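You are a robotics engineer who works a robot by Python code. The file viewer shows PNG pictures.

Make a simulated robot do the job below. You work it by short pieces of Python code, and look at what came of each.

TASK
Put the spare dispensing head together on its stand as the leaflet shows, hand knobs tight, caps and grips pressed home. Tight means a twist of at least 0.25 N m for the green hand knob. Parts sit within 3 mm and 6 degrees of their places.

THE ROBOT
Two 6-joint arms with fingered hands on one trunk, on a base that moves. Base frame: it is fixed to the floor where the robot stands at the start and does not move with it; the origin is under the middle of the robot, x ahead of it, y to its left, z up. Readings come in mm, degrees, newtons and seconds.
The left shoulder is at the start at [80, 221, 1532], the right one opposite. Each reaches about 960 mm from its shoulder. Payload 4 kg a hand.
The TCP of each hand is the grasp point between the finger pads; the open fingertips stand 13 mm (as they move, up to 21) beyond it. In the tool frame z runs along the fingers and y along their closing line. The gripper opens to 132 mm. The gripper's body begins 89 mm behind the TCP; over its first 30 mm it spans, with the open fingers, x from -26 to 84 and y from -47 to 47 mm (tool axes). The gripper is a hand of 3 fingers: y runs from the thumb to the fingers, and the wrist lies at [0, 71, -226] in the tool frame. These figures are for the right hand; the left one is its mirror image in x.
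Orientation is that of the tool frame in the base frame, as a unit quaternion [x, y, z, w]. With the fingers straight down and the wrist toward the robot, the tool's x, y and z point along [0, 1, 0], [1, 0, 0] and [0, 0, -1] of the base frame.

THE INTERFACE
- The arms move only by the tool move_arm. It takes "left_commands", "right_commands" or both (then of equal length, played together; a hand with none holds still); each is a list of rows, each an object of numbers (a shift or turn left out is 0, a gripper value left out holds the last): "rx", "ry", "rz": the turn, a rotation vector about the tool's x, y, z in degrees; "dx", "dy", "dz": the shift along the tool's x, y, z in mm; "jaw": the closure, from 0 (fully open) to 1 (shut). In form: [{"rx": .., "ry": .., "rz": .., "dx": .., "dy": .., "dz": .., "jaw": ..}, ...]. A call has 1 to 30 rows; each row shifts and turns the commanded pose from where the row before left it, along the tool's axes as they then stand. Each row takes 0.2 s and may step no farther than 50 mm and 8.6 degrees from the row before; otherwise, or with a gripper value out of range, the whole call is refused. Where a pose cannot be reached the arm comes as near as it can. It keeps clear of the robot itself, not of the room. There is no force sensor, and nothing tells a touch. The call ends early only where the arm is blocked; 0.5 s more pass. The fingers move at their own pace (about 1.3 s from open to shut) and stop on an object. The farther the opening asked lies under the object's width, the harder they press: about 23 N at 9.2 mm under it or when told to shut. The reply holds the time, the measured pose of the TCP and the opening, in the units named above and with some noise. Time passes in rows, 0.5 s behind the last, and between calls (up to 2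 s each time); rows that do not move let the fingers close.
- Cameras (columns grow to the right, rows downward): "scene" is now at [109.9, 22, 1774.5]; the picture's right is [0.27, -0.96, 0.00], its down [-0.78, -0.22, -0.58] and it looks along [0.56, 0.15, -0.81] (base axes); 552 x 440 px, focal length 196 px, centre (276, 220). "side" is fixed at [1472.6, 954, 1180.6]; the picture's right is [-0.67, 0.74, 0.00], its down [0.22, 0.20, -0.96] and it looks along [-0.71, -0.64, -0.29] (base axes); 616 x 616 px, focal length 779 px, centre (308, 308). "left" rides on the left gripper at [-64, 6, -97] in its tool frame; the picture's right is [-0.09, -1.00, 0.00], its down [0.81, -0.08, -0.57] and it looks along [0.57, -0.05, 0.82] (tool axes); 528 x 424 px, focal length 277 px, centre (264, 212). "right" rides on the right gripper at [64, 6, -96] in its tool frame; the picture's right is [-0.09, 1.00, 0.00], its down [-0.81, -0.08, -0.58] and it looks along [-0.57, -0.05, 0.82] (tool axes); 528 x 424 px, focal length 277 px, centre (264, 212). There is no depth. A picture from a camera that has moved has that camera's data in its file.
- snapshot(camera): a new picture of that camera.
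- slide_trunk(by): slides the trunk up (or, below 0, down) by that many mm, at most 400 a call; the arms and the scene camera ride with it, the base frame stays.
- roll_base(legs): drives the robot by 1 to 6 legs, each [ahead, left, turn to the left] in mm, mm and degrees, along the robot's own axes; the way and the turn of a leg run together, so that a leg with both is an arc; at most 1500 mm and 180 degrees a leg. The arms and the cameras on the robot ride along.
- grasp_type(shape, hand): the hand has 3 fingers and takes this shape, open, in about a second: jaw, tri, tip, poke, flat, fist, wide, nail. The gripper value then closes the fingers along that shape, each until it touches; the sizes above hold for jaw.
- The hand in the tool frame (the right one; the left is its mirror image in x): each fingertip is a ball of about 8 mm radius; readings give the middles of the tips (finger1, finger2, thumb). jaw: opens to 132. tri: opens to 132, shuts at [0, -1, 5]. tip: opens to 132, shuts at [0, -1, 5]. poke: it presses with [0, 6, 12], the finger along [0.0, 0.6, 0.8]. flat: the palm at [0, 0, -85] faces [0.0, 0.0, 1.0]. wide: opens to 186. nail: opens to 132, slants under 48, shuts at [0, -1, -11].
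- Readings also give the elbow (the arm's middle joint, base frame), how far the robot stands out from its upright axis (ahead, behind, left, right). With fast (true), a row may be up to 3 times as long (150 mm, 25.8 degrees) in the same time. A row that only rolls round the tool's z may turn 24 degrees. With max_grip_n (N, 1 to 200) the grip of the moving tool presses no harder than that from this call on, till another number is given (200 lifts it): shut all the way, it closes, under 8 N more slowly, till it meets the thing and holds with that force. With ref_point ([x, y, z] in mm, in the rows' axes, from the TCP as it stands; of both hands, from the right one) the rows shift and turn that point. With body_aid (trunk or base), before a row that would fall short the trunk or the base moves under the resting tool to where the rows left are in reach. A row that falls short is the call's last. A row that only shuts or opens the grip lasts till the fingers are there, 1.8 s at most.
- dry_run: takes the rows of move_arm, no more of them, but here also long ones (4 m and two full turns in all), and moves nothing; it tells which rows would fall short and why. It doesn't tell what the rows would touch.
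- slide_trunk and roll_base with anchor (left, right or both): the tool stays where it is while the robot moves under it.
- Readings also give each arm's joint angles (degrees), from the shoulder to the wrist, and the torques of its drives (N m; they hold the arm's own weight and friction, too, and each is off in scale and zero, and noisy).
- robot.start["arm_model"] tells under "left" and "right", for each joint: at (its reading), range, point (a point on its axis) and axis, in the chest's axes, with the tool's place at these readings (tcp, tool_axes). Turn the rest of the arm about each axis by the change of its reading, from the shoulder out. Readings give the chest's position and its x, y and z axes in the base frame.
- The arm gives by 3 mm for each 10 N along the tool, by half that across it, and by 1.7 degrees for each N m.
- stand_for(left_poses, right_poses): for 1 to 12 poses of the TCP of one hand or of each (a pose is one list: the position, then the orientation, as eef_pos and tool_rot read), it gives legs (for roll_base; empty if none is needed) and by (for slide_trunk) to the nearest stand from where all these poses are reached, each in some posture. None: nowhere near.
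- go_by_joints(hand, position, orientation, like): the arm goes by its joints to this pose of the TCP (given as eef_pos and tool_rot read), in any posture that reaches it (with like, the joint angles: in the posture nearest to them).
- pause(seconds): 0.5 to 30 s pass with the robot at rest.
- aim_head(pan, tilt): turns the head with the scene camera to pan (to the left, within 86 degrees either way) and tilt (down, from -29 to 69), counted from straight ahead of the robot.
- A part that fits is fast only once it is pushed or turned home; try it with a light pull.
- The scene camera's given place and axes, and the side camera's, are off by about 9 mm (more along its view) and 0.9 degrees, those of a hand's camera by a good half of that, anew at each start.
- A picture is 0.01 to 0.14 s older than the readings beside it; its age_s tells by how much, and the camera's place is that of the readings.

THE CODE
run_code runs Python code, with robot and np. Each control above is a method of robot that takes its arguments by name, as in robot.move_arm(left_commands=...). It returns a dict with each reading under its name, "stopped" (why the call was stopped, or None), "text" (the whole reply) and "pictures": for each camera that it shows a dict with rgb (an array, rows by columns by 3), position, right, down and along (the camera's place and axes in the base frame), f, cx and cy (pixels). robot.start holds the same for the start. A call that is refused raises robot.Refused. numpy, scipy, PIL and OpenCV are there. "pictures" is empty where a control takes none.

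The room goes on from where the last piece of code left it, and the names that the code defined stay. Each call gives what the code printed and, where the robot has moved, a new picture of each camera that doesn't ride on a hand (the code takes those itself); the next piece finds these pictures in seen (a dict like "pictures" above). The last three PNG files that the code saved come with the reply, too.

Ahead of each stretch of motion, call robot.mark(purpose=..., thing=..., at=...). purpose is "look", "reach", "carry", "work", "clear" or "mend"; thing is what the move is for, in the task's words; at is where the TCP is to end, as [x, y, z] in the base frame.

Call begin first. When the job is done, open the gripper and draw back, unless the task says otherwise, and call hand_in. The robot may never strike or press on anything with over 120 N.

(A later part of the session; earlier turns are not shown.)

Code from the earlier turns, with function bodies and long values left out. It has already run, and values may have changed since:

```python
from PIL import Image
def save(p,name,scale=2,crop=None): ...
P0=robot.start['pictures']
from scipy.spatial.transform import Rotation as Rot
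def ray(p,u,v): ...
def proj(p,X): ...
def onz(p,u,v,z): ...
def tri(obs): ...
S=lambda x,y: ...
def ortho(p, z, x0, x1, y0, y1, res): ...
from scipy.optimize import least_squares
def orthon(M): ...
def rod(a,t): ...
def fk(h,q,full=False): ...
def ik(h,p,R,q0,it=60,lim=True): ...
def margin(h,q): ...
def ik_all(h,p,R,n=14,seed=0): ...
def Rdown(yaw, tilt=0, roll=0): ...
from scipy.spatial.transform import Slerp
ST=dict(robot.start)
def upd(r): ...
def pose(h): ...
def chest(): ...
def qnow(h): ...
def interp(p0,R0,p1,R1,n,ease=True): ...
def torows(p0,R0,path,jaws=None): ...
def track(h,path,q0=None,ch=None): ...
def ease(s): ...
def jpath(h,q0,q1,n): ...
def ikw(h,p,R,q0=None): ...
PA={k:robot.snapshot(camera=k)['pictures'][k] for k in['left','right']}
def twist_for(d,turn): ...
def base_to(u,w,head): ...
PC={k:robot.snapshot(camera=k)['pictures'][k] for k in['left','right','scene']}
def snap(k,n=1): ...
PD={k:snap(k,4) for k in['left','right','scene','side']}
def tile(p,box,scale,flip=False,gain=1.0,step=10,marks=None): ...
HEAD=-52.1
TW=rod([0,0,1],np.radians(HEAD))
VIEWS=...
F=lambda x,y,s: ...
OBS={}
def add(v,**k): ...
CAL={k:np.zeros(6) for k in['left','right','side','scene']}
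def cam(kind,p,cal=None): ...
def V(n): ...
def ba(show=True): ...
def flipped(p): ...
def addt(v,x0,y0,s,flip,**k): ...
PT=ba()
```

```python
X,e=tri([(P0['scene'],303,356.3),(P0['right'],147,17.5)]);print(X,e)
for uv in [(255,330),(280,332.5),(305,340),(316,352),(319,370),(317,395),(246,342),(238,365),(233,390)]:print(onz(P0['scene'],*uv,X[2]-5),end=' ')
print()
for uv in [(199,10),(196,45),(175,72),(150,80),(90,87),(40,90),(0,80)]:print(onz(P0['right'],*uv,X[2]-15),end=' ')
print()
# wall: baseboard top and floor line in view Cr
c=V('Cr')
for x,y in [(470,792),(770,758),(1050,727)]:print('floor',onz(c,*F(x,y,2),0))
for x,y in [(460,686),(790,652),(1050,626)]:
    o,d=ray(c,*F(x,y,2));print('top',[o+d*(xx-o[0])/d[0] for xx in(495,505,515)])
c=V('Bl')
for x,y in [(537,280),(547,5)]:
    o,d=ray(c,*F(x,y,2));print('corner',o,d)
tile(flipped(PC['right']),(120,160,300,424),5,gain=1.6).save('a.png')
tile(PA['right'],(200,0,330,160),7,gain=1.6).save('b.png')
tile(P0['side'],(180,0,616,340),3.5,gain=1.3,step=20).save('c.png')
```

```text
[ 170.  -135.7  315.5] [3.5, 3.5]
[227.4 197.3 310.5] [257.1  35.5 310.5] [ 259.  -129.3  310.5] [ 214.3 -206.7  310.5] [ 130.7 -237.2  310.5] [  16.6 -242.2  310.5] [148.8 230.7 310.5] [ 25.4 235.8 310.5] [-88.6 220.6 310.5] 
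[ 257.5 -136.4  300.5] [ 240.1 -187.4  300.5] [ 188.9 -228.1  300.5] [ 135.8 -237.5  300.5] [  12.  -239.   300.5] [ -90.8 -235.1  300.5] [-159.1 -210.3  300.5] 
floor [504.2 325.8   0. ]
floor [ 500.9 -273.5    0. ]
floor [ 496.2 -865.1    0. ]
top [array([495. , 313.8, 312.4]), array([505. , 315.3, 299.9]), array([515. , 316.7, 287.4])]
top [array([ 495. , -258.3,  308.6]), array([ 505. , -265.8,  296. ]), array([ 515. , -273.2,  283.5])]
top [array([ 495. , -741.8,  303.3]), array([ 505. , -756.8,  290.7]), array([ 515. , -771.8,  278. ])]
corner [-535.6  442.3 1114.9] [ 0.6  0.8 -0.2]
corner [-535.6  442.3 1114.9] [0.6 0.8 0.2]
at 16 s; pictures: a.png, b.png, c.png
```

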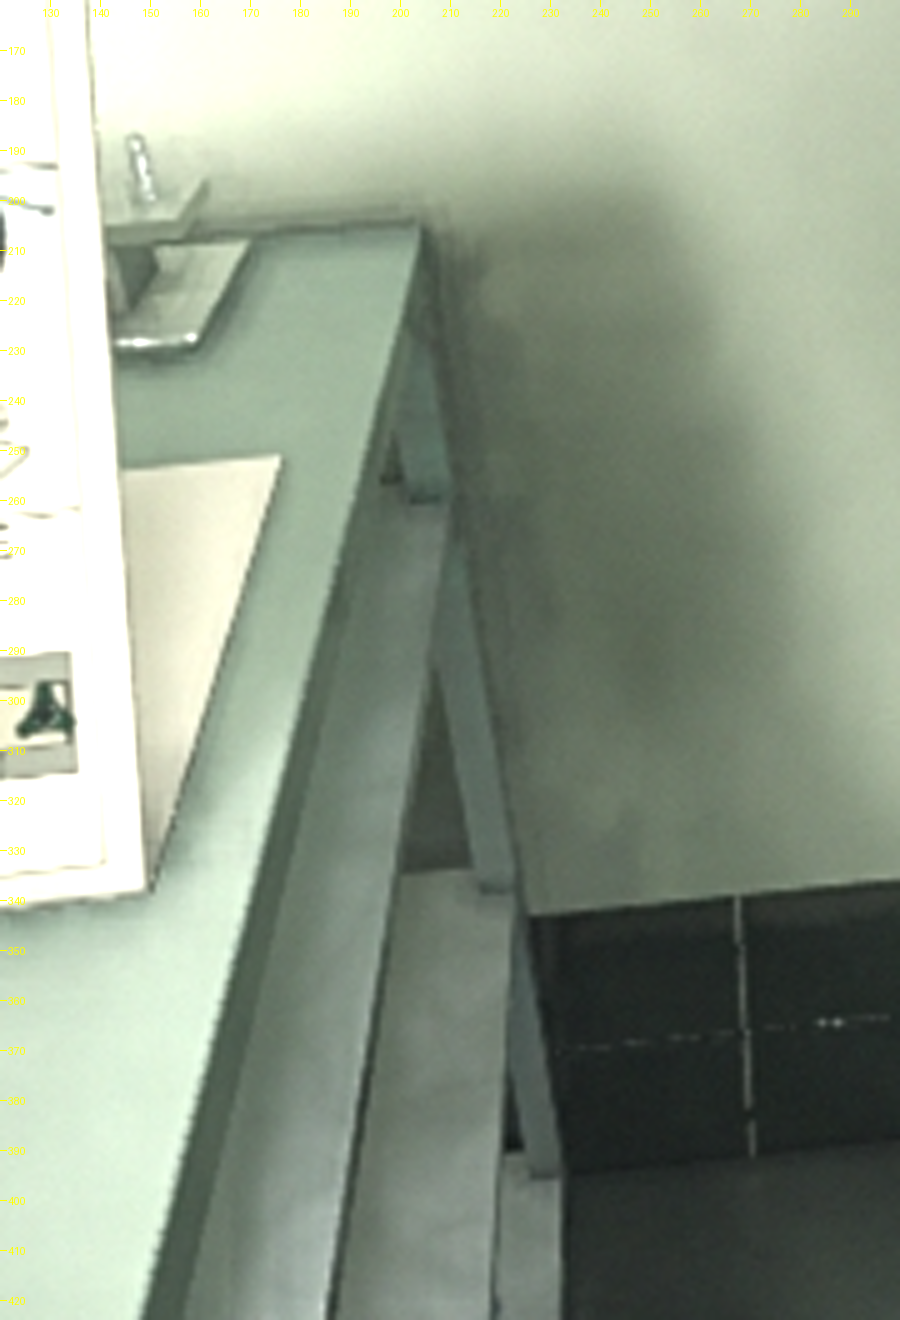

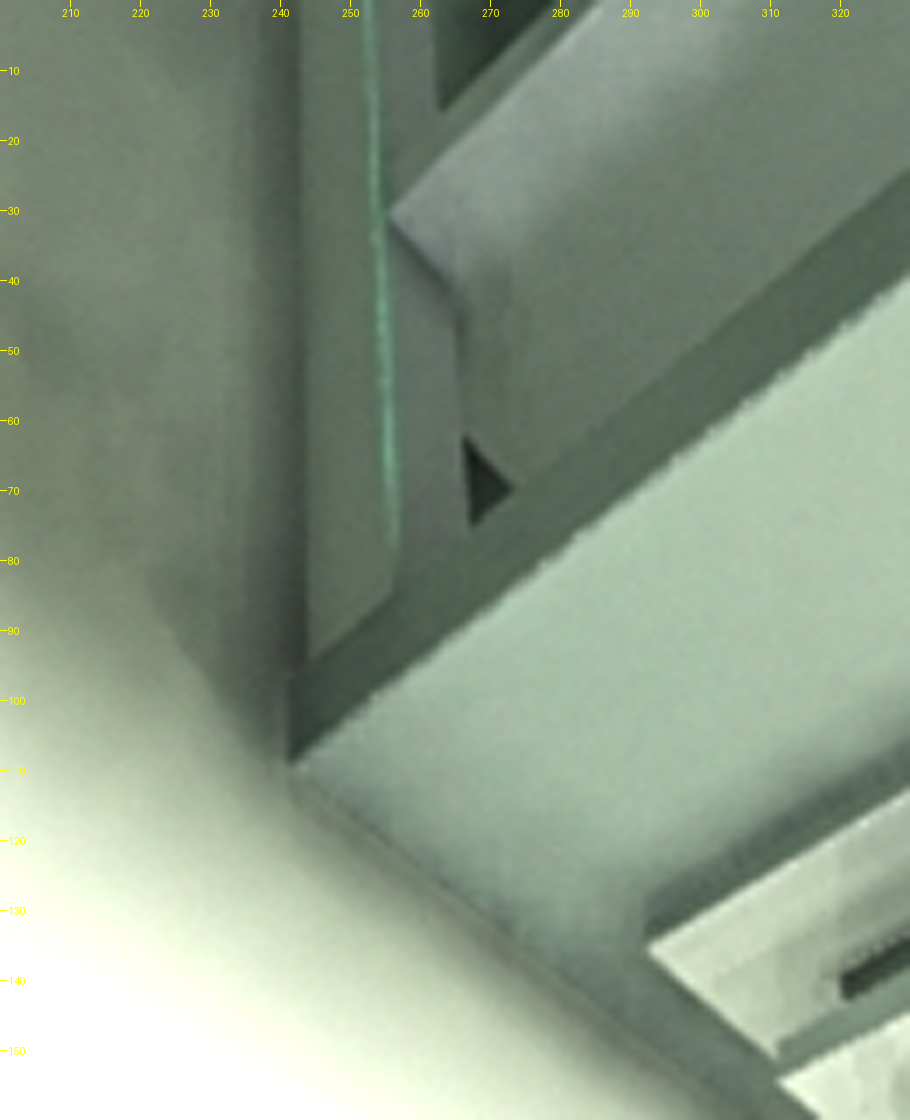

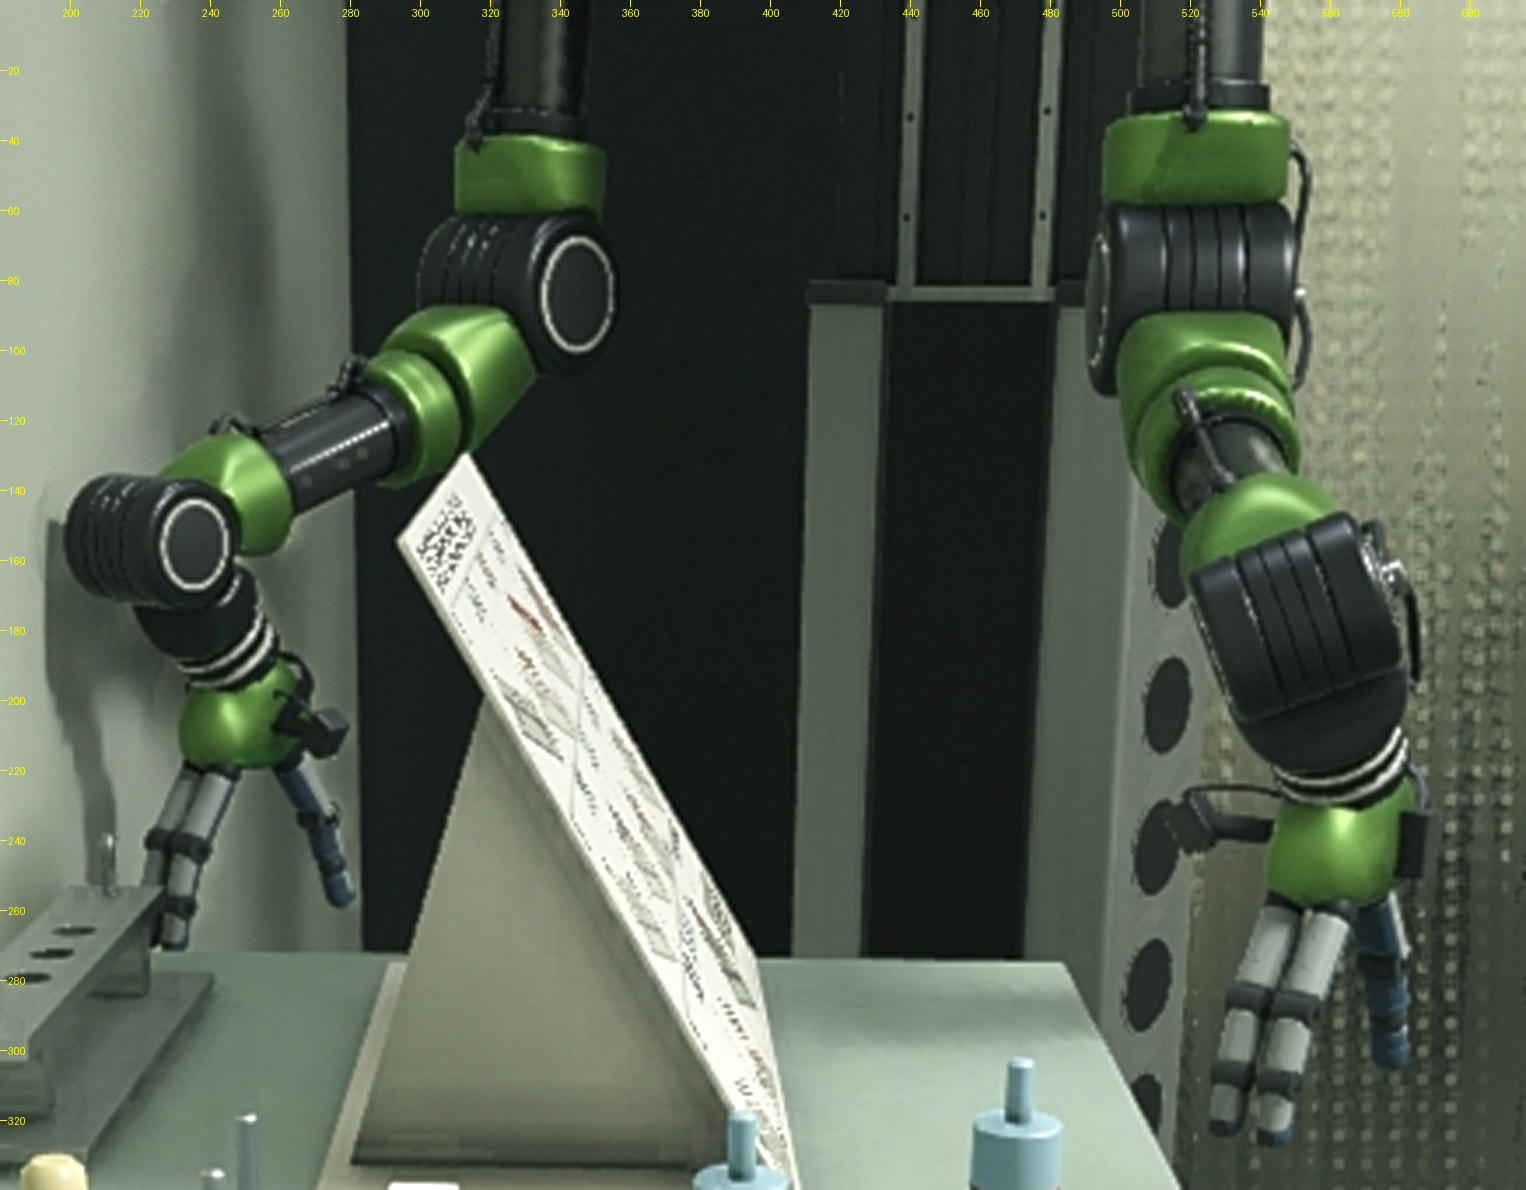

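```python
def spheres(h,q,c,Rc,op=50):
    p,R,pts,axs=fk(h,q,True);sx=1 if h=='right' else -1
    L=[]
    for t in np.linspace(0,1,5):
        b=10*np.sin(np.pi*t)
        for x in(-12,12):L.append((x,(op/2+8)*(1-t)+22*t+b,5-90*t,10))
        L.append((0,-((op/2+8)*(1-t)+30*t+b),5-90*t,11))
    L+=[(0,18,-112,30),(0,-18,-112,30),(66,6,-102,20),(45,6,-112,12),(0,15,-150,38),(0,42,-190,40)]
    L=np.array(L,float);L[:,0]*=sx
    Sx=[np.c_[p+L[:,:3]@R.T,L[:,3]]]
    w=pts[4];Sx.append([np.r_[w+axs[4]*s,42] for s in(-14,14)])
    Sx.append([np.r_[pts[3]+(w-pts[3])*t,r] for t,r in[(0,44),(.15,42),(.3,32),(.45,32),(.6,36),(.75,41)]])
    Sx.append([np.r_[pts[2],58],np.r_[(pts[2]+pts[3])/2,48]]+[np.r_[pts[1]+(pts[2]-pts[1])*t,48] for t in(.3,.55,.8)])
    A=np.vstack(Sx);A[:,:3]=c+A[:,:3]@Rc.T;return A
def clear(A):
    x,y,z,r=A.T
    wall=(503+0.014*(y-326)-x-r).min()
    xs=x+0.016*(y-570)*0   # leaflet, as a triangular prism
    def seg(a,b):
        a=np.array(a,float);b=np.array(b,float);P=np.c_[xs,z];t=np.clip((P-a)@(b-a)/((b-a)@(b-a)),0,1);return np.linalg.norm(P-a-t[:,None]*(b-a),axis=1)
    d=np.minimum(np.minimum(seg((96,828),(246,1088)),seg((105,828),(255,1086))),seg((278,828),(215,1010)))
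    dy=np.maximum(0,np.maximum(354-y,y-782))
    return wall,(np.hypot(d,dy)-r).min()
def base_ext(th):
    t=np.radians(th);return 130*abs(np.cos(t))+112*abs(np.sin(t))+132
def place(th,shY,zc,gap=35):
    Rc=rod([0,0,1],np.radians(th));s=Rc@np.array([77.8,-221.4,0]);Y=shY-s[1];X=-61+0.014*(Y-330)-gap-base_ext(th)
    return np.array([X,Y,zc]),Rc
def test(ch,p,R,h='right',op=50):
    c,Rc=ch;pc=Rc.T@(np.array(p,float)-c);Rr=Rc.T@R
    az=-np.degrees(np.arctan2(pc[1]+221,pc[0]-78));yw=np.degrees(np.arctan2(Rr[1,1],Rr[0,1]))+az
    yw=(yw+180)%360-180
    q,e=ik(h,pc,Rr,[az,25,75,-40*np.sin(np.radians(yw)),-80,np.clip(-yw,-165,165)],it=40)
    if e>0.5:return None
    return q,margin(h,q),clear(spheres(h,q,c,Rc,op))
for th in[0,45,65,90]:
  for shY in[450,600,750]:
    for zc in[1380,1450,1520]:
        ch=place(th,shY,zc);s=''
        for p,yw,tl in[((430,553,886),100,0),((430,553,886),135,0),((430,553,885),180,0),((426,430,930),100,0),((426,430,930),150,0),((465,553,1040),100,10),((430,553,1050),110,0),((340,650,1150),110,0)]:
            t=test(ch,p,Rdown(yw,tl))
            s+='     --      |' if t is None else ' m%2d e%3d l%3d|'%(t[1],t[0][2],t[2][1])
        print(th,shY,zc,s)
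```

```text
0 450 1380      --      |     --      | m 4 e 41 l -7|     --      | m27 e 51 l 19| m14 e 16 l114| m22 e 32 l109|     --      |
0 450 1450      --      |     --      |     --      |     --      | m33 e 36 l 44|     --      |     --      | m 2 e 62 l 75|
0 450 1520      --      |     --      |     --      |     --      |     --      |     --      |     --      | m 8 e 57 l 75|
0 600 1380      --      | m33 e 35 l  0|     --      |     --      | m13 e 46 l 24| m28 e 41 l 92| m24 e 47 l 94|     --      |
0 600 1450      --      |     --      |     --      |     --      | m19 e 26 l 53| m26 e 28 l114| m32 e 38 l109| m 4 e 78 l 75|
0 600 1520      --      |     --      |     --      |     --      |     --      |     --      |     --      | m11 e 74 l 75|
0 750 1380      --      | m17 e 19 l 19| m16 e 28 l  3|     --      |     --      | m32 e 34 l103| m33 e 41 l103| m 5 e 82 l 75|
0 750 1450      --      |     --      |     --      |     --      |     --      |     --      | m28 e 30 l109| m11 e 81 l 75|
0 750 1520      --      |     --      |     --      |     --      |     --      |     --      |     --      | m17 e 77 l 75|
45 450 1380  m18 e 50 l-19| m35 e 65 l-26| m 3 e 74 l-27| m17 e 66 l-12| m22 e 81 l -9| m 9 e 69 l 36| m 6 e 72 l 41|     --      |
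45 450 1450  m28 e 30 l 26| m45 e 52 l -1| m 5 e 63 l-10| m25 e 56 l 21| m26 e 72 l 14| m16 e 63 l 73| m12 e 67 l 76|     --      |
45 450 1520      --      | m26 e 28 l 34| m 8 e 46 l 10| m36 e 38 l 67| m31 e 59 l 39| m24 e 53 l113| m20 e 59 l109|     --      |
45 600 1380  m24 e 60 l-27| m38 e 72 l-30|     --      | m26 e 65 l-12| m 8 e 77 l -6| m15 e 77 l 24| m11 e 80 l 30|     --      |
45 600 1450  m34 e 46 l  6| m44 e 61 l -9|     --      | m35 e 54 l 22| m10 e 68 l 17| m22 e 71 l 61| m18 e 75 l 66|     --      |
45 600 1520      --      | m40 e 42 l 22|     --      | m33 e 35 l 70| m13 e 55 l 42| m30 e 63 l 99| m26 e 67 l104| m 2 e 97 l 75|
45 750 1380  m34 e 56 l-22| m24 e 67 l-27| m14 e 68 l-28| m39 e 49 l  3|     --      | m24 e 73 l 28| m19 e 76 l 34|     --      |
45 750 1450  m38 e 40 l 11| m29 e 55 l -3| m17 e 56 l -6| m31 e 33 l 51|     --      | m31 e 68 l 65| m27 e 71 l 70| m 3 e103 l 75|
45 750 1520      --      | m31 e 33 l 30| m25 e 36 l 19|     --      |     --      | m40 e 59 l104| m35 e 64 l109| m10 e100 l 75|
65 450 1380  m13 e 63 l-32| m31 e 75 l-24| m 3 e 83 l-30| m13 e 77 l-24| m21 e 90 l-15| m 5 e 79 l 16| m 2 e 82 l 21|     --      |
65 450 1450  m23 e 49 l -2| m41 e 64 l-11| m 5 e 73 l-16| m21 e 68 l  6| m25 e 81 l  6| m12 e 74 l 53| m 8 e 77 l 58|     --      |
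65 450 1520  m17 e 19 l 61| m46 e 48 l 18| m 8 e 59 l  2| m31 e 54 l 45| m30 e 70 l 32| m19 e 65 l 94| m16 e 70 l 98|     --      |
65 600 1380  m20 e 71 l-32| m36 e 81 l-25|     --      | m23 e 75 l-24| m 6 e 86 l-12| m12 e 86 l  6| m 7 e 89 l 12|     --      |
65 600 1450  m29 e 60 l -8| m42 e 71 l-17|     --      | m31 e 66 l  6| m 8 e 77 l  9| m19 e 81 l 44| m15 e 85 l 49|     --      |
65 600 1520  m39 e 41 l 32| m42 e 56 l  9|     --      | m31 e 52 l 46| m11 e 66 l 35| m26 e 74 l 84| m22 e 78 l 90|     --      |
65 750 1380  m29 e 68 l-33| m22 e 77 l-25| m14 e 78 l-28| m17 e 62 l-16|     --      | m20 e 83 l  9| m16 e 86 l 16|     --      |
65 750 1450  m29 e 56 l -7| m26 e 66 l-13| m17 e 67 l-15| m17 e 51 l 22|     --      | m28 e 78 l 47| m24 e 81 l 52| m 0 e111 l 75|
65 750 1520  m29 e 34 l 40| m26 e 50 l 16| m20 e 51 l  9| m17 e 29 l 77|     --      | m29 e 70 l 88| m28 e 74 l 92| m 8 e107 l 75|
90 450 1380  m10 e 72 l-41| m29 e 83 l-30| m 4 e 90 l-28| m11 e 85 l-32| m18 e 96 l-20| m 2 e 87 l  1|     --      |     --      |
90 450 1450  m19 e 60 l-15| m34 e 73 l-18| m 6 e 81 l-20| m19 e 76 l -3| m18 e 88 l  1| m 9 e 82 l 38| m 5 e 85 l 44|     --      |
90 450 1520  m30 e 42 l 29| m34 e 58 l  9| m 8 e 67 l -1| m22 e 64 l 32| m18 e 78 l 27| m16 e 74 l 80| m13 e 78 l 84|     --      |
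90 600 1380  m18 e 80 l-40| m17 e 89 l-28|     --      | m 6 e 84 l-33| m 1 e 93 l-16| m 9 e 94 l -7| m 5 e 97 l -1|     --      |
90 600 1450  m19 e 69 l-18| m17 e 79 l-22|     --      | m 6 e 75 l -4| m 1 e 85 l  4| m16 e 89 l 31| m12 e 92 l 37|     --      |
90 600 1520  m19 e 54 l 17| m17 e 66 l  2|     --      | m 6 e 63 l 33| m 1 e 74 l 29| m19 e 82 l 73| m19 e 86 l 78|     --      |
90 750 1380  m 3 e 76 l-41| m 0 e 84 l-31|     --      |     --      |     --      | m 3 e 91 l -4| m 2 e 93 l  2|     --      |
90 750 1450  m 3 e 65 l-17| m 0 e 74 l-19|     --      |     --      |     --      | m 3 e 86 l 33| m 2 e 89 l 39|     --      |
90 750 1520  m 3 e 49 l 20| m 0 e 60 l  8|     --      |     --      |     --      | m 3 e 79 l 75| m 2 e 82 l 80| m 6 e114 l 75|
at 16 s; pictures: none, as the robot has not moved
```

```python
sites={'holeM':(430,553,886),'knobR':(426,430,930),'knobL':(432,676,930),'grip':(466,553,1030),'n1':(236,1268,850),'n2':(330,1062,850),'n3':(312,1014,850),'p1':(313,1224,890),'p3':(31,860,890),'c1':(385,1036,840),'gBr':(368,973,865),'l3':(290,856,860),'k1':(133,1250,870),'pin':(377,1210,840),'gask':(48,1119,840)}
def rng(ch,p,tl=0,yaws=range(50,215,10)):
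    ok=[]
    for yw in yaws:
        t=test(ch,p,Rdown(yw,tl))
        if t is not None and t[1]>6 and t[0][2]>22 and t[2][1]>20 and t[2][0]>3:ok.append(yw)
    if not ok:return '-'
    s=[];a=ok[0]
    for x,y in zip(ok,ok[1:]+[None]):
        if y is None or y-x>10:s.append('%d-%d'%(a,x));a=y
    return ','.join(s)
for zc in[1530,1565]:
  for shY in[420,550,680,800,950]:
    ch=place(75,shY,zc,40)
    print(zc,shY,ch[0],{k:v for k,v in((k,rng(ch,p)) for k,p in sites.items()) if v!='-'})
```

```text
1530 420 [-373.8  402.2 1530. ] {'holeM': '110-140', 'knobR': '70-170,200-210', 'knobL': '130-190', 'grip': '100-110', 'p3': '130-210'}
1530 550 [-372.   532.2 1530. ] {'holeM': '90-120', 'knobR': '70-150,180-210', 'knobL': '90-180,210-210', 'grip': '100-110', 'p3': '140-210', 'l3': '100-120,170-180'}
1530 680 [-370.2  662.2 1530. ] {'holeM': '80-120', 'knobR': '80-140,170-170', 'knobL': '70-160,190-210', 'grip': '100-110', 'n2': '180-210', 'n3': '140-200', 'p3': '120-210', 'gBr': '140-200', 'l3': '70-120,170-180', 'gask': '50-210'}
1530 800 [-368.5  782.2 1530. ] {'holeM': '100-140', 'knobL': '70-150,180-210', 'grip': '100-110', 'n1': '180-210', 'n2': '110-200', 'n3': '60-190', 'p1': '170-210', 'p3': '100-190,210-210', 'c1': '140-190', 'gBr': '90-190,210-210', 'l3': '60-120,170-170', 'k1': '110-210', 'gask': '120-210'}
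1530 950 [-366.4  932.2 1530. ] {'knobL': '80-140', 'n1': '60-210', 'n2': '50-180,210-210', 'n3': '50-170,200-210', 'p1': '60-200', 'p3': '50-140', 'c1': '90-180,200-210', 'gBr': '50-170,200-210', 'l3': '50-120,180-180', 'k1': '110-210', 'pin': '150-190', 'gask': '110-210'}
1565 420 [-373.8  402.2 1565. ] {'holeM': '130-170,210-210', 'knobR': '80-170,190-210', 'knobL': '150-190', 'grip': '100-110', 'p3': '50-50,90-210'}
1565 550 [-372.   532.2 1565. ] {'holeM': '110-140', 'knobR': '80-150,180-210', 'knobL': '110-180,210-210', 'grip': '100-110', 'p3': '120-210', 'l3': '170-180'}
1565 680 [-370.2  662.2 1565. ] {'holeM': '100-150,200-210', 'knobR': '90-140,170-170', 'knobL': '80-170,190-210', 'grip': '100-110', 'n3': '160-210', 'p3': '110-210', 'gBr': '170-200', 'l3': '50-120,170-180', 'gask': '130-210'}
1565 800 [-368.5  782.2 1565. ] {'holeM': '130-150,170-170', 'knobL': '80-150,180-210', 'grip': '100-110', 'n2': '130-200', 'n3': '100-190', 'p1': '190-210', 'p3': '90-190,210-210', 'c1': '170-190,210-210', 'gBr': '110-190,210-210', 'l3': '50-120,170-170', 'k1': '140-210', 'gask': '90-210'}
1565 950 [-366.4  932.2 1565. ] {'knobL': '100-140', 'n1': '110-210', 'n2': '70-180,210-210', 'n3': '50-180,200-210', 'p1': '100-200', 'p3': '50-140', 'c1': '120-180,200-210', 'gBr': '70-170,200-210', 'l3': '50-120,180-180', 'k1': '100-210', 'pin': '180-200', 'gask': '90-210'}
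at 16 s; pictures: none, as the robot has not moved
```

```python
def pose(h='right'): return TW.T@np.array(ST[h+'_eef_pos'],float),TW.T@Rot.from_quat(ST[h+'_tool_rot']).as_matrix()
def chest(): return TW.T@np.array(ST['chest position'],float),TW.T@orthon(np.array(ST['chest axes'],float).T)
def basepose():
    b=np.array(ST['robot x, y, heading']);c,Rc=chest();p=TW.T@np.array([b[0],b[1],0])
    return np.array([(p[0]+c[0])/2,(p[1]+c[1])/2,0.5*(b[2]-HEAD+np.degrees(np.arctan2(Rc[1,0],Rc[0,0])))])
def legs_for(wps,b=None):
    b=basepose() if b is None else b;out=[];gap=1e9
    for w in wps:
        w=np.array(w,float);Rb=rod([0,0,1],np.radians(b[2]))[:2,:2];turn=w[2]-b[2]
        l=twist_for(Rb.T@(w[:2]-b[:2]),turn);out.append([float(l[0]),float(l[1]),float(turn)])
        for s in np.linspace(0.02,1,20):
            th=np.radians(turn*s) if abs(turn)>1e-3 else 1e-6
            Vm=np.array([[np.sin(th),-(1-np.cos(th))],[1-np.cos(th),np.sin(th)]])/th
            p=b[:2]+Rb@Vm@(l*s);gap=min(gap,-61+0.014*(p[1]-330)-p[0]-base_ext(b[2]+turn*s))
        b=w
    return out,gap
def mark(purpose,thing,at): robot.mark(purpose=purpose,thing=thing,at=[float(x) for x in TW@np.array(at,float)])
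def yawtilt(R): return np.degrees(np.arctan2(R[1,1],R[0,1])),np.degrees(np.arcsin(R[0,2])),np.degrees(np.arcsin(R[1,2]))
print(basepose(),pose())
print(legs_for([(-412,790,38),(-368,930,75)]))
```

```text
[-374.7  700.6   -0.4] (array([  22.9,  538.6, 1059.5]), array([[-0.9,  0. ,  0.5],
       [ 0. ,  1. , -0. ],
       [-0.5,  0. , -0.9]]))
([[-6.689259926383099, 98.4527765829834, 38.44490640389599], [143.50988739681992, 41.293990423959954, 37.0]], np.float64(27.329473126226844))
at 16 s; pictures: none, as the robot has not moved
```

```python
legs,gap=legs_for([(-428,785,38),(-368,930,75)]);print(legs,gap)
mark('reach','yellow nozzle',(-110,1275,1060))
r=upd(robot.roll_base(legs=legs));print(r['text']);print(basepose(),pose(),chest())
E=snap('right',3);VIEWS['Er']=('right',E);save(E['rgb'][::-1,::-1],'a.png',2)
```

```text
[[-23.765688161056875, 98.877130300525, 38.44490640389599], [156.73898019778272, 30.525360688338836, 37.0]] 32.854718414786305
time: 20.6
left_eef_pos: [721.5, 1379.9, 1059.0]
left_tool_rot: [0.951, 0.193, 0.237, -0.047]
left_width: 131.9
left_shape: jaw
left_fingertips: [[-10.8, 73.7, 5.1], [12.1, 73.4, 5.2], [-0.6, -75.4, 4.2]]
left_joint angles: [25.0, -20.7, 0.0, 132.6, -26.7, -72.4, -105.9]
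left_joint torques: [-0.12, 2.73, -0.62, 7.92, -0.2, 0.53, -0.01]
left_elbow: [427.5, 1027.0, 1166.6]
right_eef_pos: [935.2, 876.0, 1059.2]
right_tool_rot: [-0.191, 0.951, 0.048, 0.238]
right_width: 131.8
right_shape: jaw
right_fingertips: [[11.9, 73.7, 4.2], [-11.7, 73.8, 5.1], [-0.1, -75.2, 4.0]]
right_joint angles: [-31.9, -18.1, 0.0, 130.5, -50.4, -106.8, -65.3]
right_joint torques: [-0.14, 2.97, -0.21, 7.15, -0.59, 0.26, 0.15]
right_elbow: [619.6, 624.7, 1165.5]
trunk travel left (down, up): [-784.0, 56.0]
robot x, y, heading: [504.7, 865.2, 23.1]
stands out: [425.0, 290.0, 477.0, 338.0]
chest position: [506.9, 865.5, 1531.3]
chest axes: [[0.9204, 0.391, -0.0013], [-0.391, 0.9204, -0.0005], [0.001, 0.001, 1.0]]
head pan, tilt: [15.4, 54.3]
[-372.1  930.7   75.2] (array([-116.8, 1276.1, 1059.2]), array([[-0.2, -1. ,  0.1],
       [-0.9,  0.3,  0.5],
       [-0.5,  0. , -0.9]])) (array([-371.6,  931.7, 1531.3]), array([[ 0.3, -1. , -0. ],
       [ 1. ,  0.3,  0. ],
       [-0. , -0. ,  1. ]]))
at 21 s; pictures: scene, side, a.png
```

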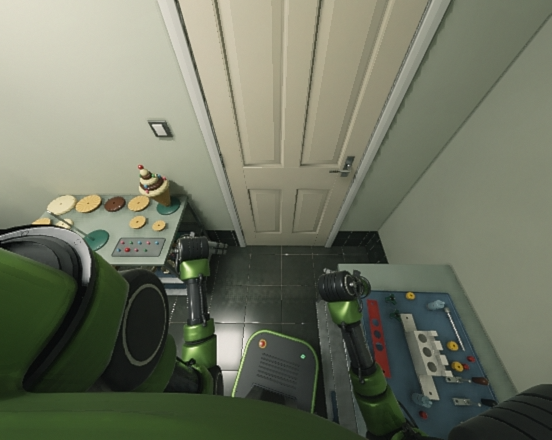

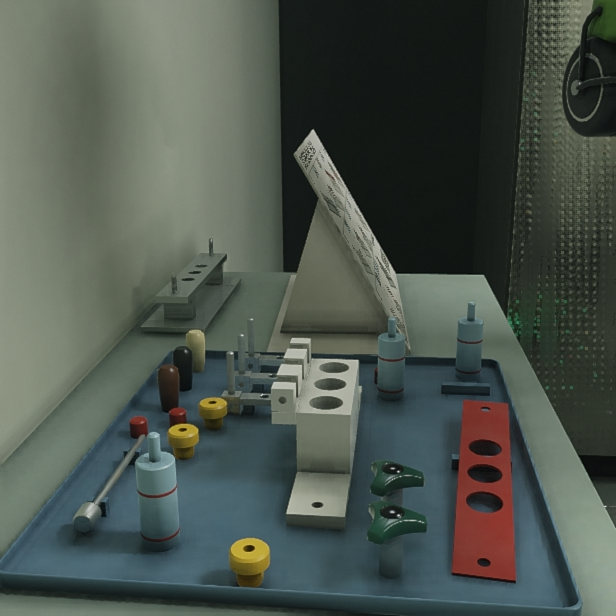

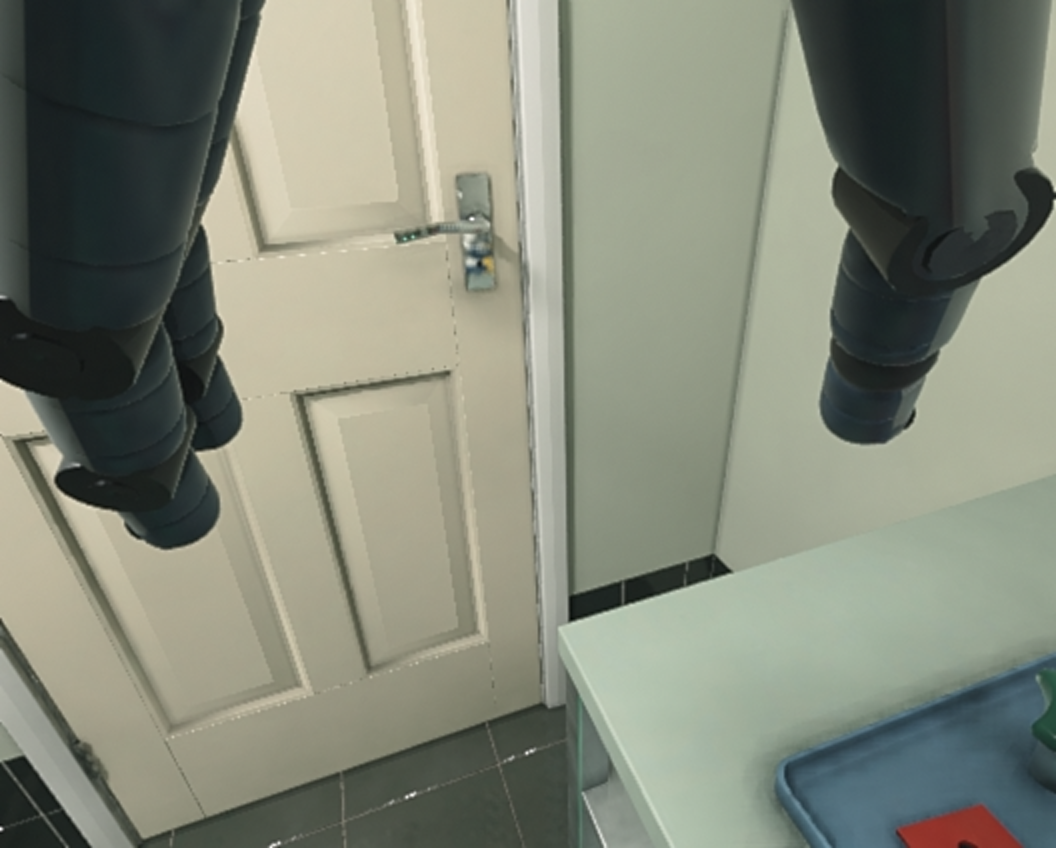

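```python
def J(w): return float(np.clip(1-w/132,0,1))
def plan(wps,vmax=42,wmax=7.5,acc=14,vend=None,rad=45,start=None):
    # wps: list of (p,R); corners are rounded; returns the poses of the rows
    p0,R0=pose() if start is None else start
    P=[p0]+[np.array(w[0],float) for w in wps];Rs=[R0]+[w[1] for w in wps]
    n=len(P);seg=[max(np.linalg.norm(P[i+1]-P[i]),np.degrees(Rot.from_matrix(Rs[i].T@Rs[i+1]).magnitude())*vmax/wmax,1e-6) for i in range(n-1)]
    cum=np.r_[0,np.cumsum(seg)];sl=Slerp(cum,Rot.from_matrix(np.array(Rs)));P=np.array(P)
    lin=lambda s:np.array([np.interp(s,cum,P[:,k]) for k in range(3)])
    def at(s):
        for i in range(1,n-1):
            r=min(rad,0.5*seg[i-1],0.5*seg[i])
            if abs(s-cum[i])<r:
                t=(s-cum[i]+r)/(2*r);return (1-t)**2*lin(cum[i]-r)+2*t*(1-t)*P[i]+t*t*lin(cum[i]+r)
        return lin(s)
    L=cum[-1];ss=np.linspace(0,L,400);dec=acc if vend is None else vend
    v=np.minimum(vmax,np.minimum(np.sqrt(2*acc*ss+(acc/2)**2),np.sqrt(2*dec*(L-ss)+(dec/2)**2)))
    T=np.r_[0,np.cumsum(np.diff(ss)/(0.5*(v[1:]+v[:-1])))];N=max(1,int(np.ceil(T[-1])))
    return [(at(s),sl(min(s,L)).as_matrix()) for s in np.interp(np.arange(1,N+1)*T[-1]/N,T,ss)]
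def check(path,op=50,ch=None,q0=None):
    ch=chest() if ch is None else ch;tr=track('right',path,q0,ch)
    cl=np.array([clear(spheres('right',t[:6],*ch,op)) for t in tr])
    return dict(n=len(path),err=round(tr[:,6].max(),1),margin=round(tr[:,7].min()),wall=round(cl[:,0].min()),leaf=round(cl[:,1].min()),q=tr[-1,:6].round())
LOG=[]
def state():
    p,R=pose();return 'tcp %s yaw/tilt/roll %s w %.1f tips %s'%(p,np.array(yawtilt(R)),ST['right_width'],ST['right_fingertips'])
def run(path,jaw=None,start=None,minleaf=8,minwall=2,op=50,**kw):
    c=check(path,op)
    assert c['err']<1.5 and c['leaf']>=minleaf and c['wall']>=minwall,c
    p0,R0=pose() if start is None else start
    jaws=jaw if isinstance(jaw,list) else [jaw]*len(path)
    rows=torows(p0,R0,path,jaws)
    for i in range(0,len(rows),30):
        r=upd(robot.move_arm(right_commands=rows[i:i+30],**kw));LOG.append(r['text'])
        if r['stopped']:print('STOPPED',r['stopped'],r['text'][-400:]);break
    print(c);print(state(),'err',pose()[0]-path[-1][0],'chest z',ST['chest position'][2]);return r
def look(name,n=3):
    p=snap('right',n);p['tool']=pose();p['tips']=np.array(ST['right_fingertips']);VIEWS[name]=('right',p);return V(name)
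def fl(p):return flipped(p)
path=plan([((120,1270,1010),Rdown(135,10)),((236,1268,925),Rdown(120))])
print(check(path))
mark('reach','yellow nozzle',(236,1268,855))
run(path,J(48))
c=look('n1h');save(c['rgb'][::-1,::-1],'a.png',2.5)
```

```text
{'n': 12, 'err': np.float64(0.0), 'margin': 4, 'wall': 241, 'leaf': 308, 'q': array([  27.,   20.,   69.,  -38., -101.,  -75.])}
{'n': 12, 'err': np.float64(0.0), 'margin': 4, 'wall': 241, 'leaf': 308, 'q': array([  27.,   20.,   69.,  -38., -101.,  -75.])}
tcp [ 238.4 1267.8  926.6] yaw/tilt/roll [120.    0.1   0.1] w 47.8 tips [[12.2, 31.9, 4.3], [-12.7, 31.8, 5.1], [0.4, -32.9, 3.8]] err [ 2.4 -0.2  1.6] chest z 1531.1
at 24 s; pictures: scene, side, a.png
```

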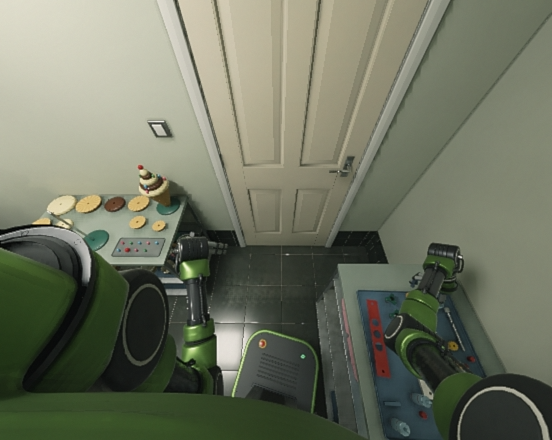

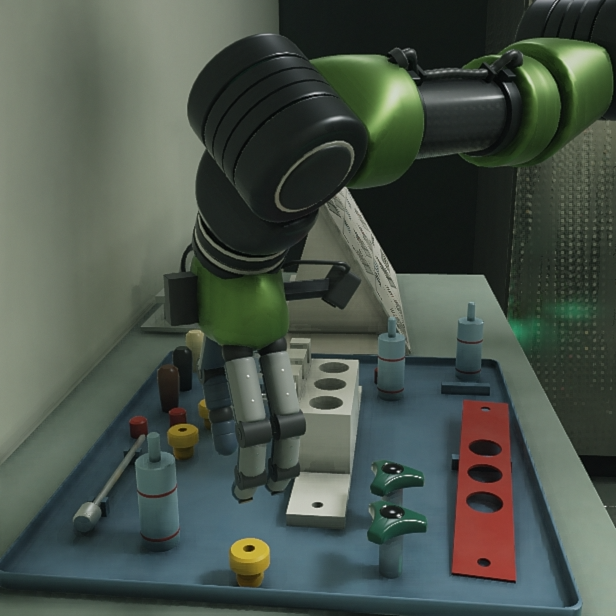

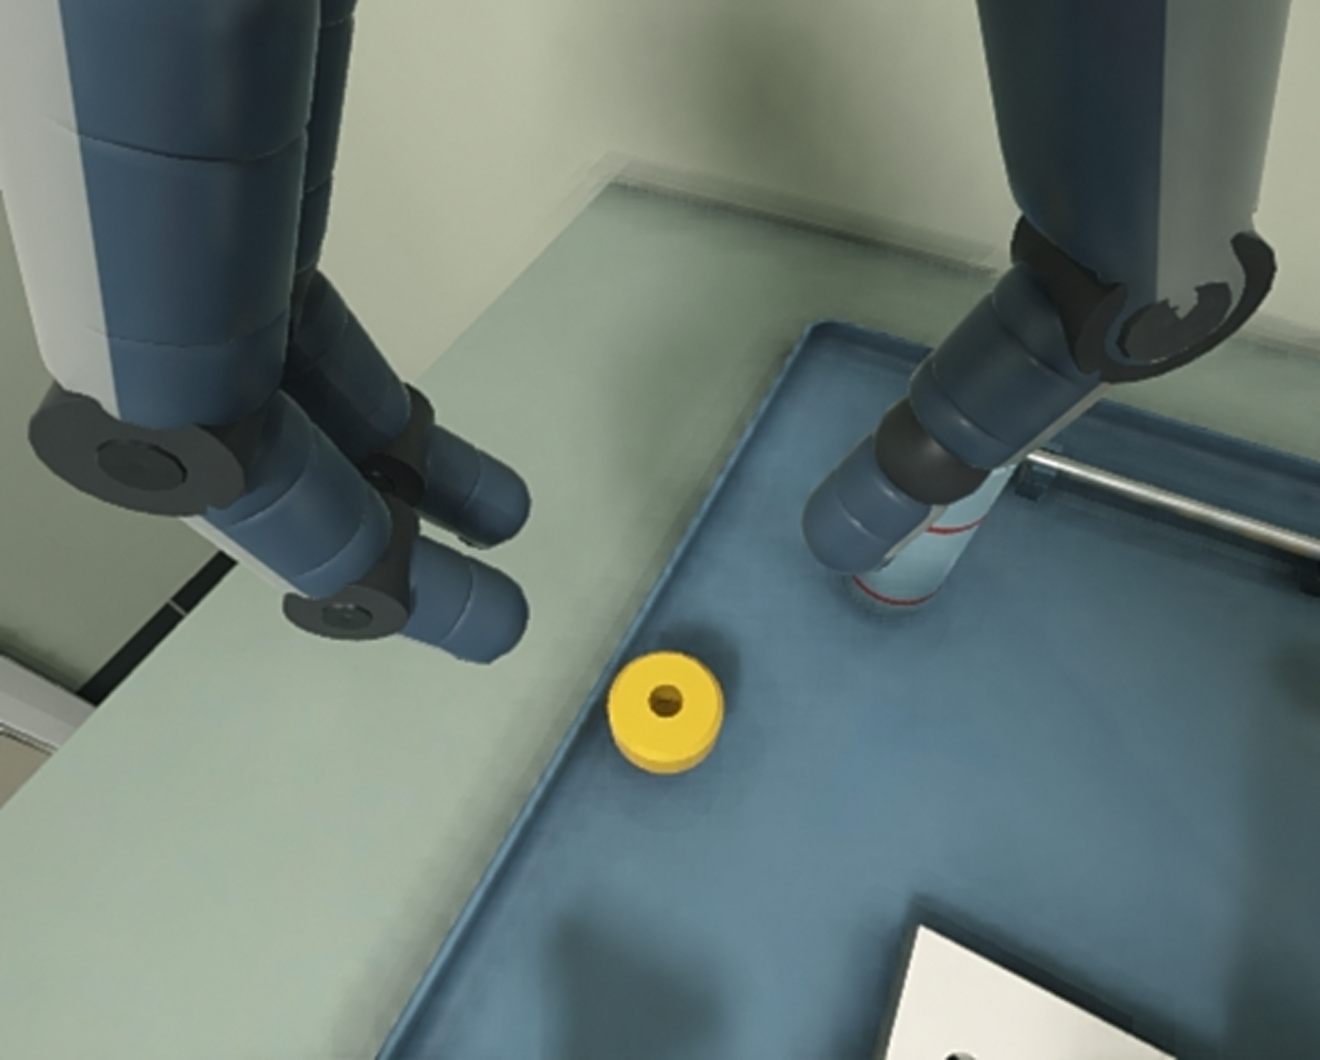

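```python
def sph_outline(c,X,r,n=40):
    d=np.array(X)-c['position'];D=np.linalg.norm(d);d/=D;a=np.cross(d,c['down']);a/=np.linalg.norm(a);b=np.cross(d,a)
    t=np.linspace(0,2*np.pi,n);rr=r*np.sqrt(1-r*r/D/D)
    return np.array(X)-d*r*r/D+rr*(np.cos(t)[:,None]*a+np.sin(t)[:,None]*b)
def circ(X,r,n=48,a0=0,a1=360,R=None):
    t=np.radians(np.linspace(a0,a1,n));P=np.c_[r*np.cos(t),r*np.sin(t),0*t]
    return np.array(X)+(P if R is None else P@R.T)
def tipsw(c):p,R=c['tool'];return p+c['tips']@R.T
cf=fl(c);tw=tipsw(c)
tile(cf,(150,150,400,330),6,marks=[proj(cf,sph_outline(cf,t,8)) for t in tw]+[proj(cf,PT['n1'])]).save('a.png')
S1=snap('side',3);s=cam('side',S1)
tile(s,(190,400,320,600),7,marks=[proj(s,sph_outline(s,t,8)) for t in tw],gain=1.4).save('b.png')
```

```text
at 24 s; pictures: a.png, b.png
```

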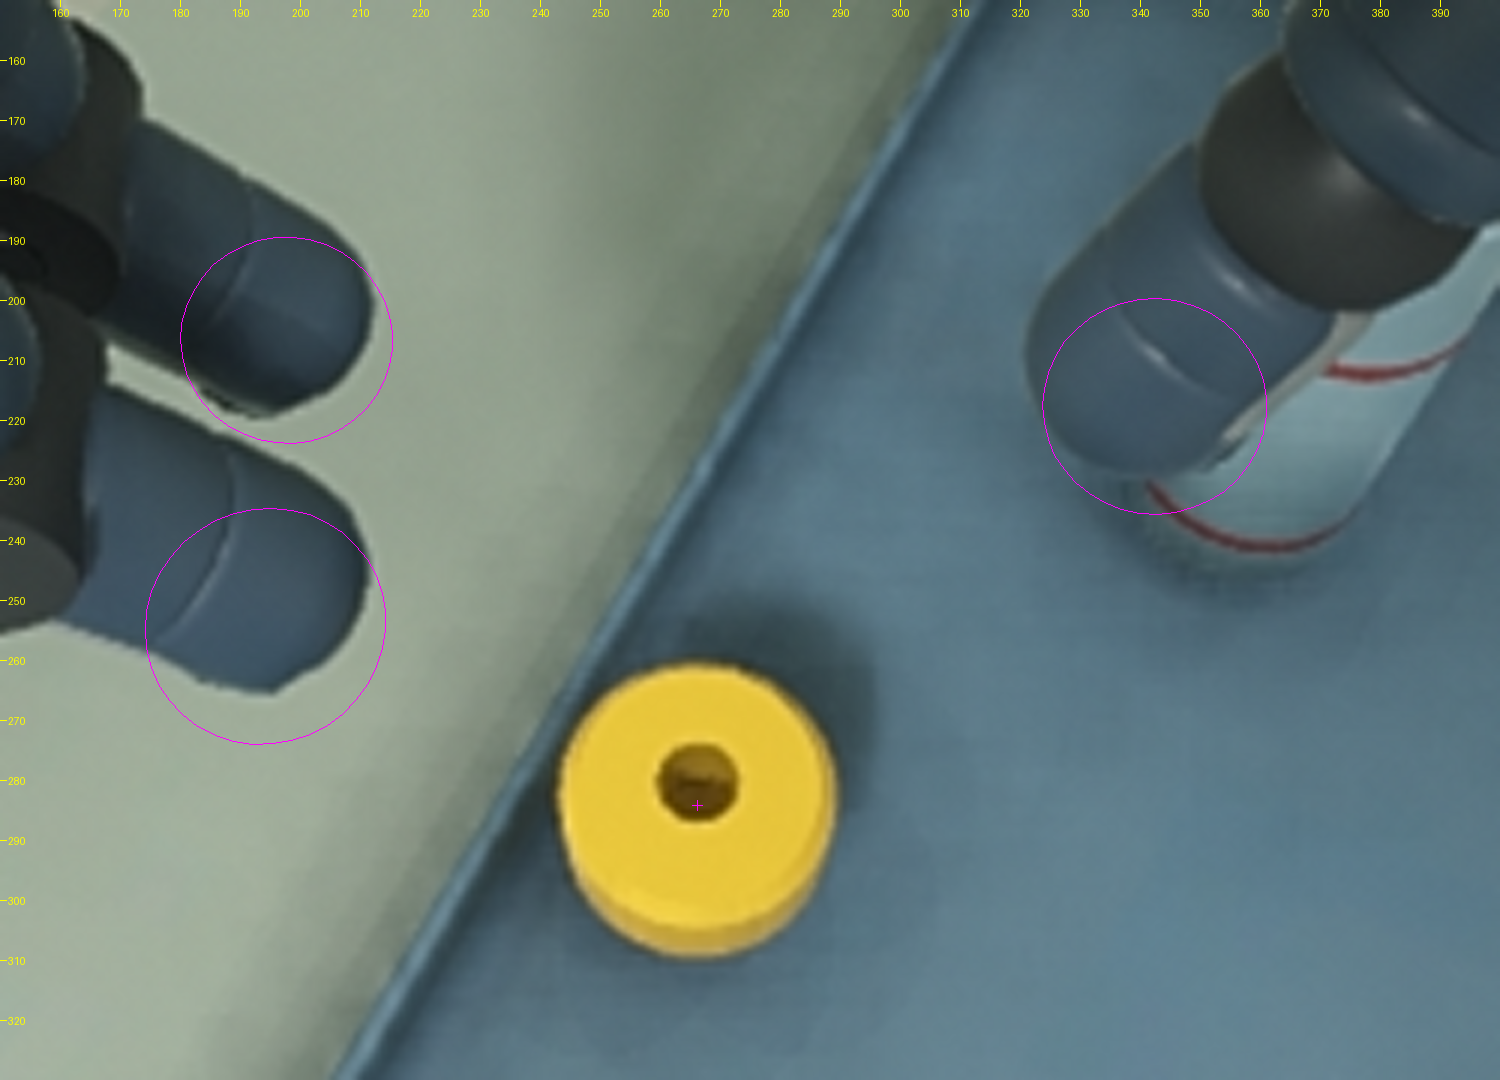

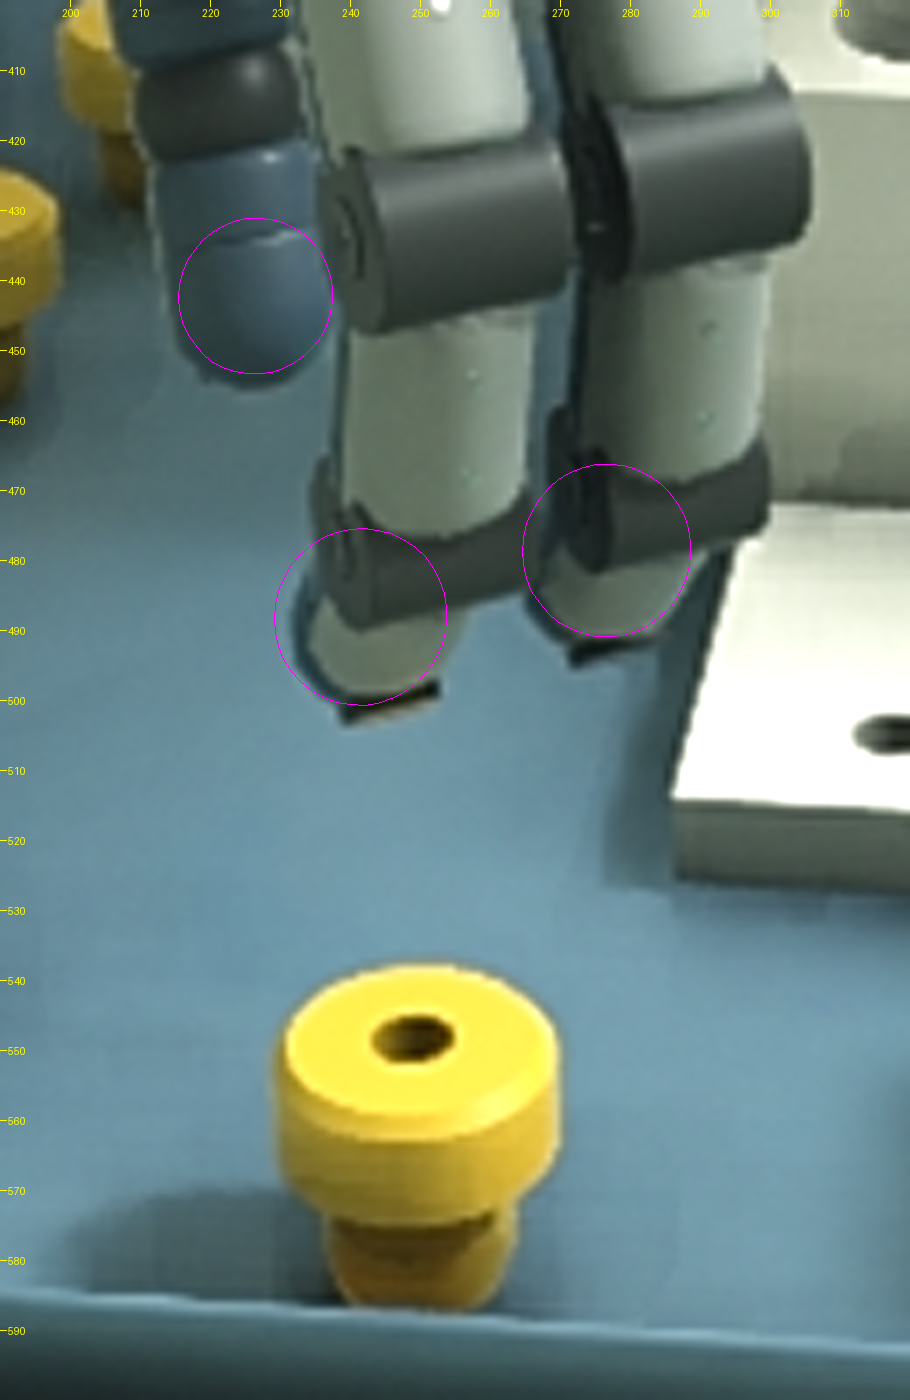

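```python
from scipy.ndimage import map_coordinates,gaussian_filter
def edges(c,uv,nrm,w):
    if '_f' not in c or c['_f'][0] is not c['rgb']:
        c['_f']=(c['rgb'],[gaussian_filter(np.sqrt(c['rgb'][...,k].astype(float)),0.6) for k in range(3)])
    ts=np.arange(-w-1,w+1.01,0.25);Pn=uv[:,None,:]+nrm[:,None,:]*ts[None,:,None]
    v=np.stack([map_coordinates(f,[Pn[...,1]-0.5,Pn[...,0]-0.5],order=1,mode='nearest') for f in c['_f'][1]],-1)
    g=np.linalg.norm(v[:,4:]-v[:,:-4],axis=-1);tt=ts[2:-2]
    g=gaussian_filter(g,(0.7,1.0))
    k=np.argmax(g*np.exp(-0.5*(tt/(1.2*w))**2),1);k=np.clip(k,1,len(tt)-2);i=np.arange(len(k))
    # climb to the true peak
    for _ in range(4):k=np.clip(k+(g[i,k+1]>g[i,k])*1-(g[i,k-1]>g[i,k])*1,1,len(tt)-2)
    a,b,d=g[i,k-1],g[i,k],g[i,k+1];off=np.clip(0.5*(a-d)/(a-2*b+d-1e-9),-1,1)
    return tt[k]+0.25*off,b
def efit(model,x0,ws=(4,2.5,1.5),prior=None,gmin=0.25,mask=None):
    # model(x) -> list of (camera, 3D polyline)
    x=np.array(x0,float)
    for w in ws:
        T=[]
        for c,Pl in model(x):
            uv=proj(c,Pl);t=np.gradient(uv,axis=0);nrm=np.c_[-t[:,1],t[:,0]];nrm/=np.linalg.norm(nrm,axis=1)[:,None]+1e-9
            d,g=edges(c,uv,nrm,w);ok=(g>gmin)&(uv[:,0]>2)&(uv[:,1]>2)&(uv[:,0]<c['rgb'].shape[1]-2)&(uv[:,1]<c['rgb'].shape[0]-2)
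            if mask is not None:ok&=mask(c,Pl)
            T.append((uv+nrm*d[:,None],nrm,ok*np.minimum(1,g/0.8)))
        def f(y):
            r=[((proj(c,Pl)-e)*nr).sum(1)*wt for (c,Pl),(e,nr,wt) in zip(model(y),T)]
            r.append((y-np.array(x0))/(np.array(prior) if prior is not None else 100.0)*0.3)
            return np.concatenate(r)
        s=least_squares(f,x,loss='cauchy',f_scale=0.4);x=s.x
    r=s.fun[:-len(x)];nz=np.concatenate([t[2] for t in T])>0
    efit.info='n %d/%d med %.2f'%(nz.sum(),len(nz),np.median(np.abs(r[nz])) if nz.any() else -1)
    return x
def show(model,x,name,scale=6,pad=25,gain=1.2,extra=()):
    M=list(model(x))+list(extra);cs=[]
    for c,_ in M:
        if not any(c is k for k in cs):cs.append(c)
    ims=[]
    for c in cs:
        cc=fl(c) if c['rgb'].shape[1]==528 else c
        L=[proj(cc,np.atleast_2d(P)) for k,P in M if k is c];A=np.vstack(L);H,Wd=c['rgb'].shape[:2]
        box=(max(0,int(A[:,0].min()-pad)),max(0,int(A[:,1].min()-pad)),min(Wd,int(A[:,0].max()+pad)),min(H,int(A[:,1].max()+pad)))
        sc_=min(scale*(1 if Wd==528 else 1.5),900/(box[3]-box[1]),(1500 if len(cs)==1 else 950)/(box[2]-box[0]))
        ims.append(tile(cc,box,sc_,marks=L,gain=gain,step=10 if sc_>3.5 else 20))
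    O=Image.new('RGB',(sum(i.width for i in ims),max(i.height for i in ims)));xx=0
    for i in ims:O.paste(i,(xx,0));xx+=i.width
    O.save(name)
def tiparc(c,X,r,ang,half):
    # arc of a ball's outline, centred on the picture direction ang (degrees, in the turned picture)
    cf=fl(c);d=np.array(X)-c['position'];D=np.linalg.norm(d);d/=D
    a=cf['right']-d*(d@cf['right']);a/=np.linalg.norm(a);b=np.cross(d,a)
    t=np.radians(np.linspace(ang-half,ang+half,25));rr=r*np.sqrt(1-r*r/D/D)
    return np.array(X)-d*r*r/D+rr*(np.cos(t)[:,None]*a+np.sin(t)[:,None]*b)
c=V('n1h');p,R=c['tool']
arcs=[(-5,60),(0,60),(165,60)]
tl=np.array([[12,31.9,5],[-12,31.9,5],[0,-32.8,4]])
def tipmodel(x):
    cc=cam('right',VIEWS['n1h'][1],np.r_[x[:3],CAL['right'][3:]])
    return [(c,tiparc(c,(p+R@t)-(cc['position']-c['position']),r,*a)) for t,r,a in zip(tl,(x[3],x[3],x[4]),arcs)]
x=efit(tipmodel,np.r_[CAL['right'][:3]+[0,-2.8,0],8,8.7],ws=(5,3,2));print(x.round(2).tolist(),efit.info,CAL['right'].round(2).tolist())
show(tipmodel,x,'a.png')
```

```text
[0.65, -3.89, -3.36, 7.28, 8.38] n 75/75 med 0.20 [1.36, -0.63, -2.96, -0.0, 0.18, -0.12]
at 24 s; pictures: a.png
```

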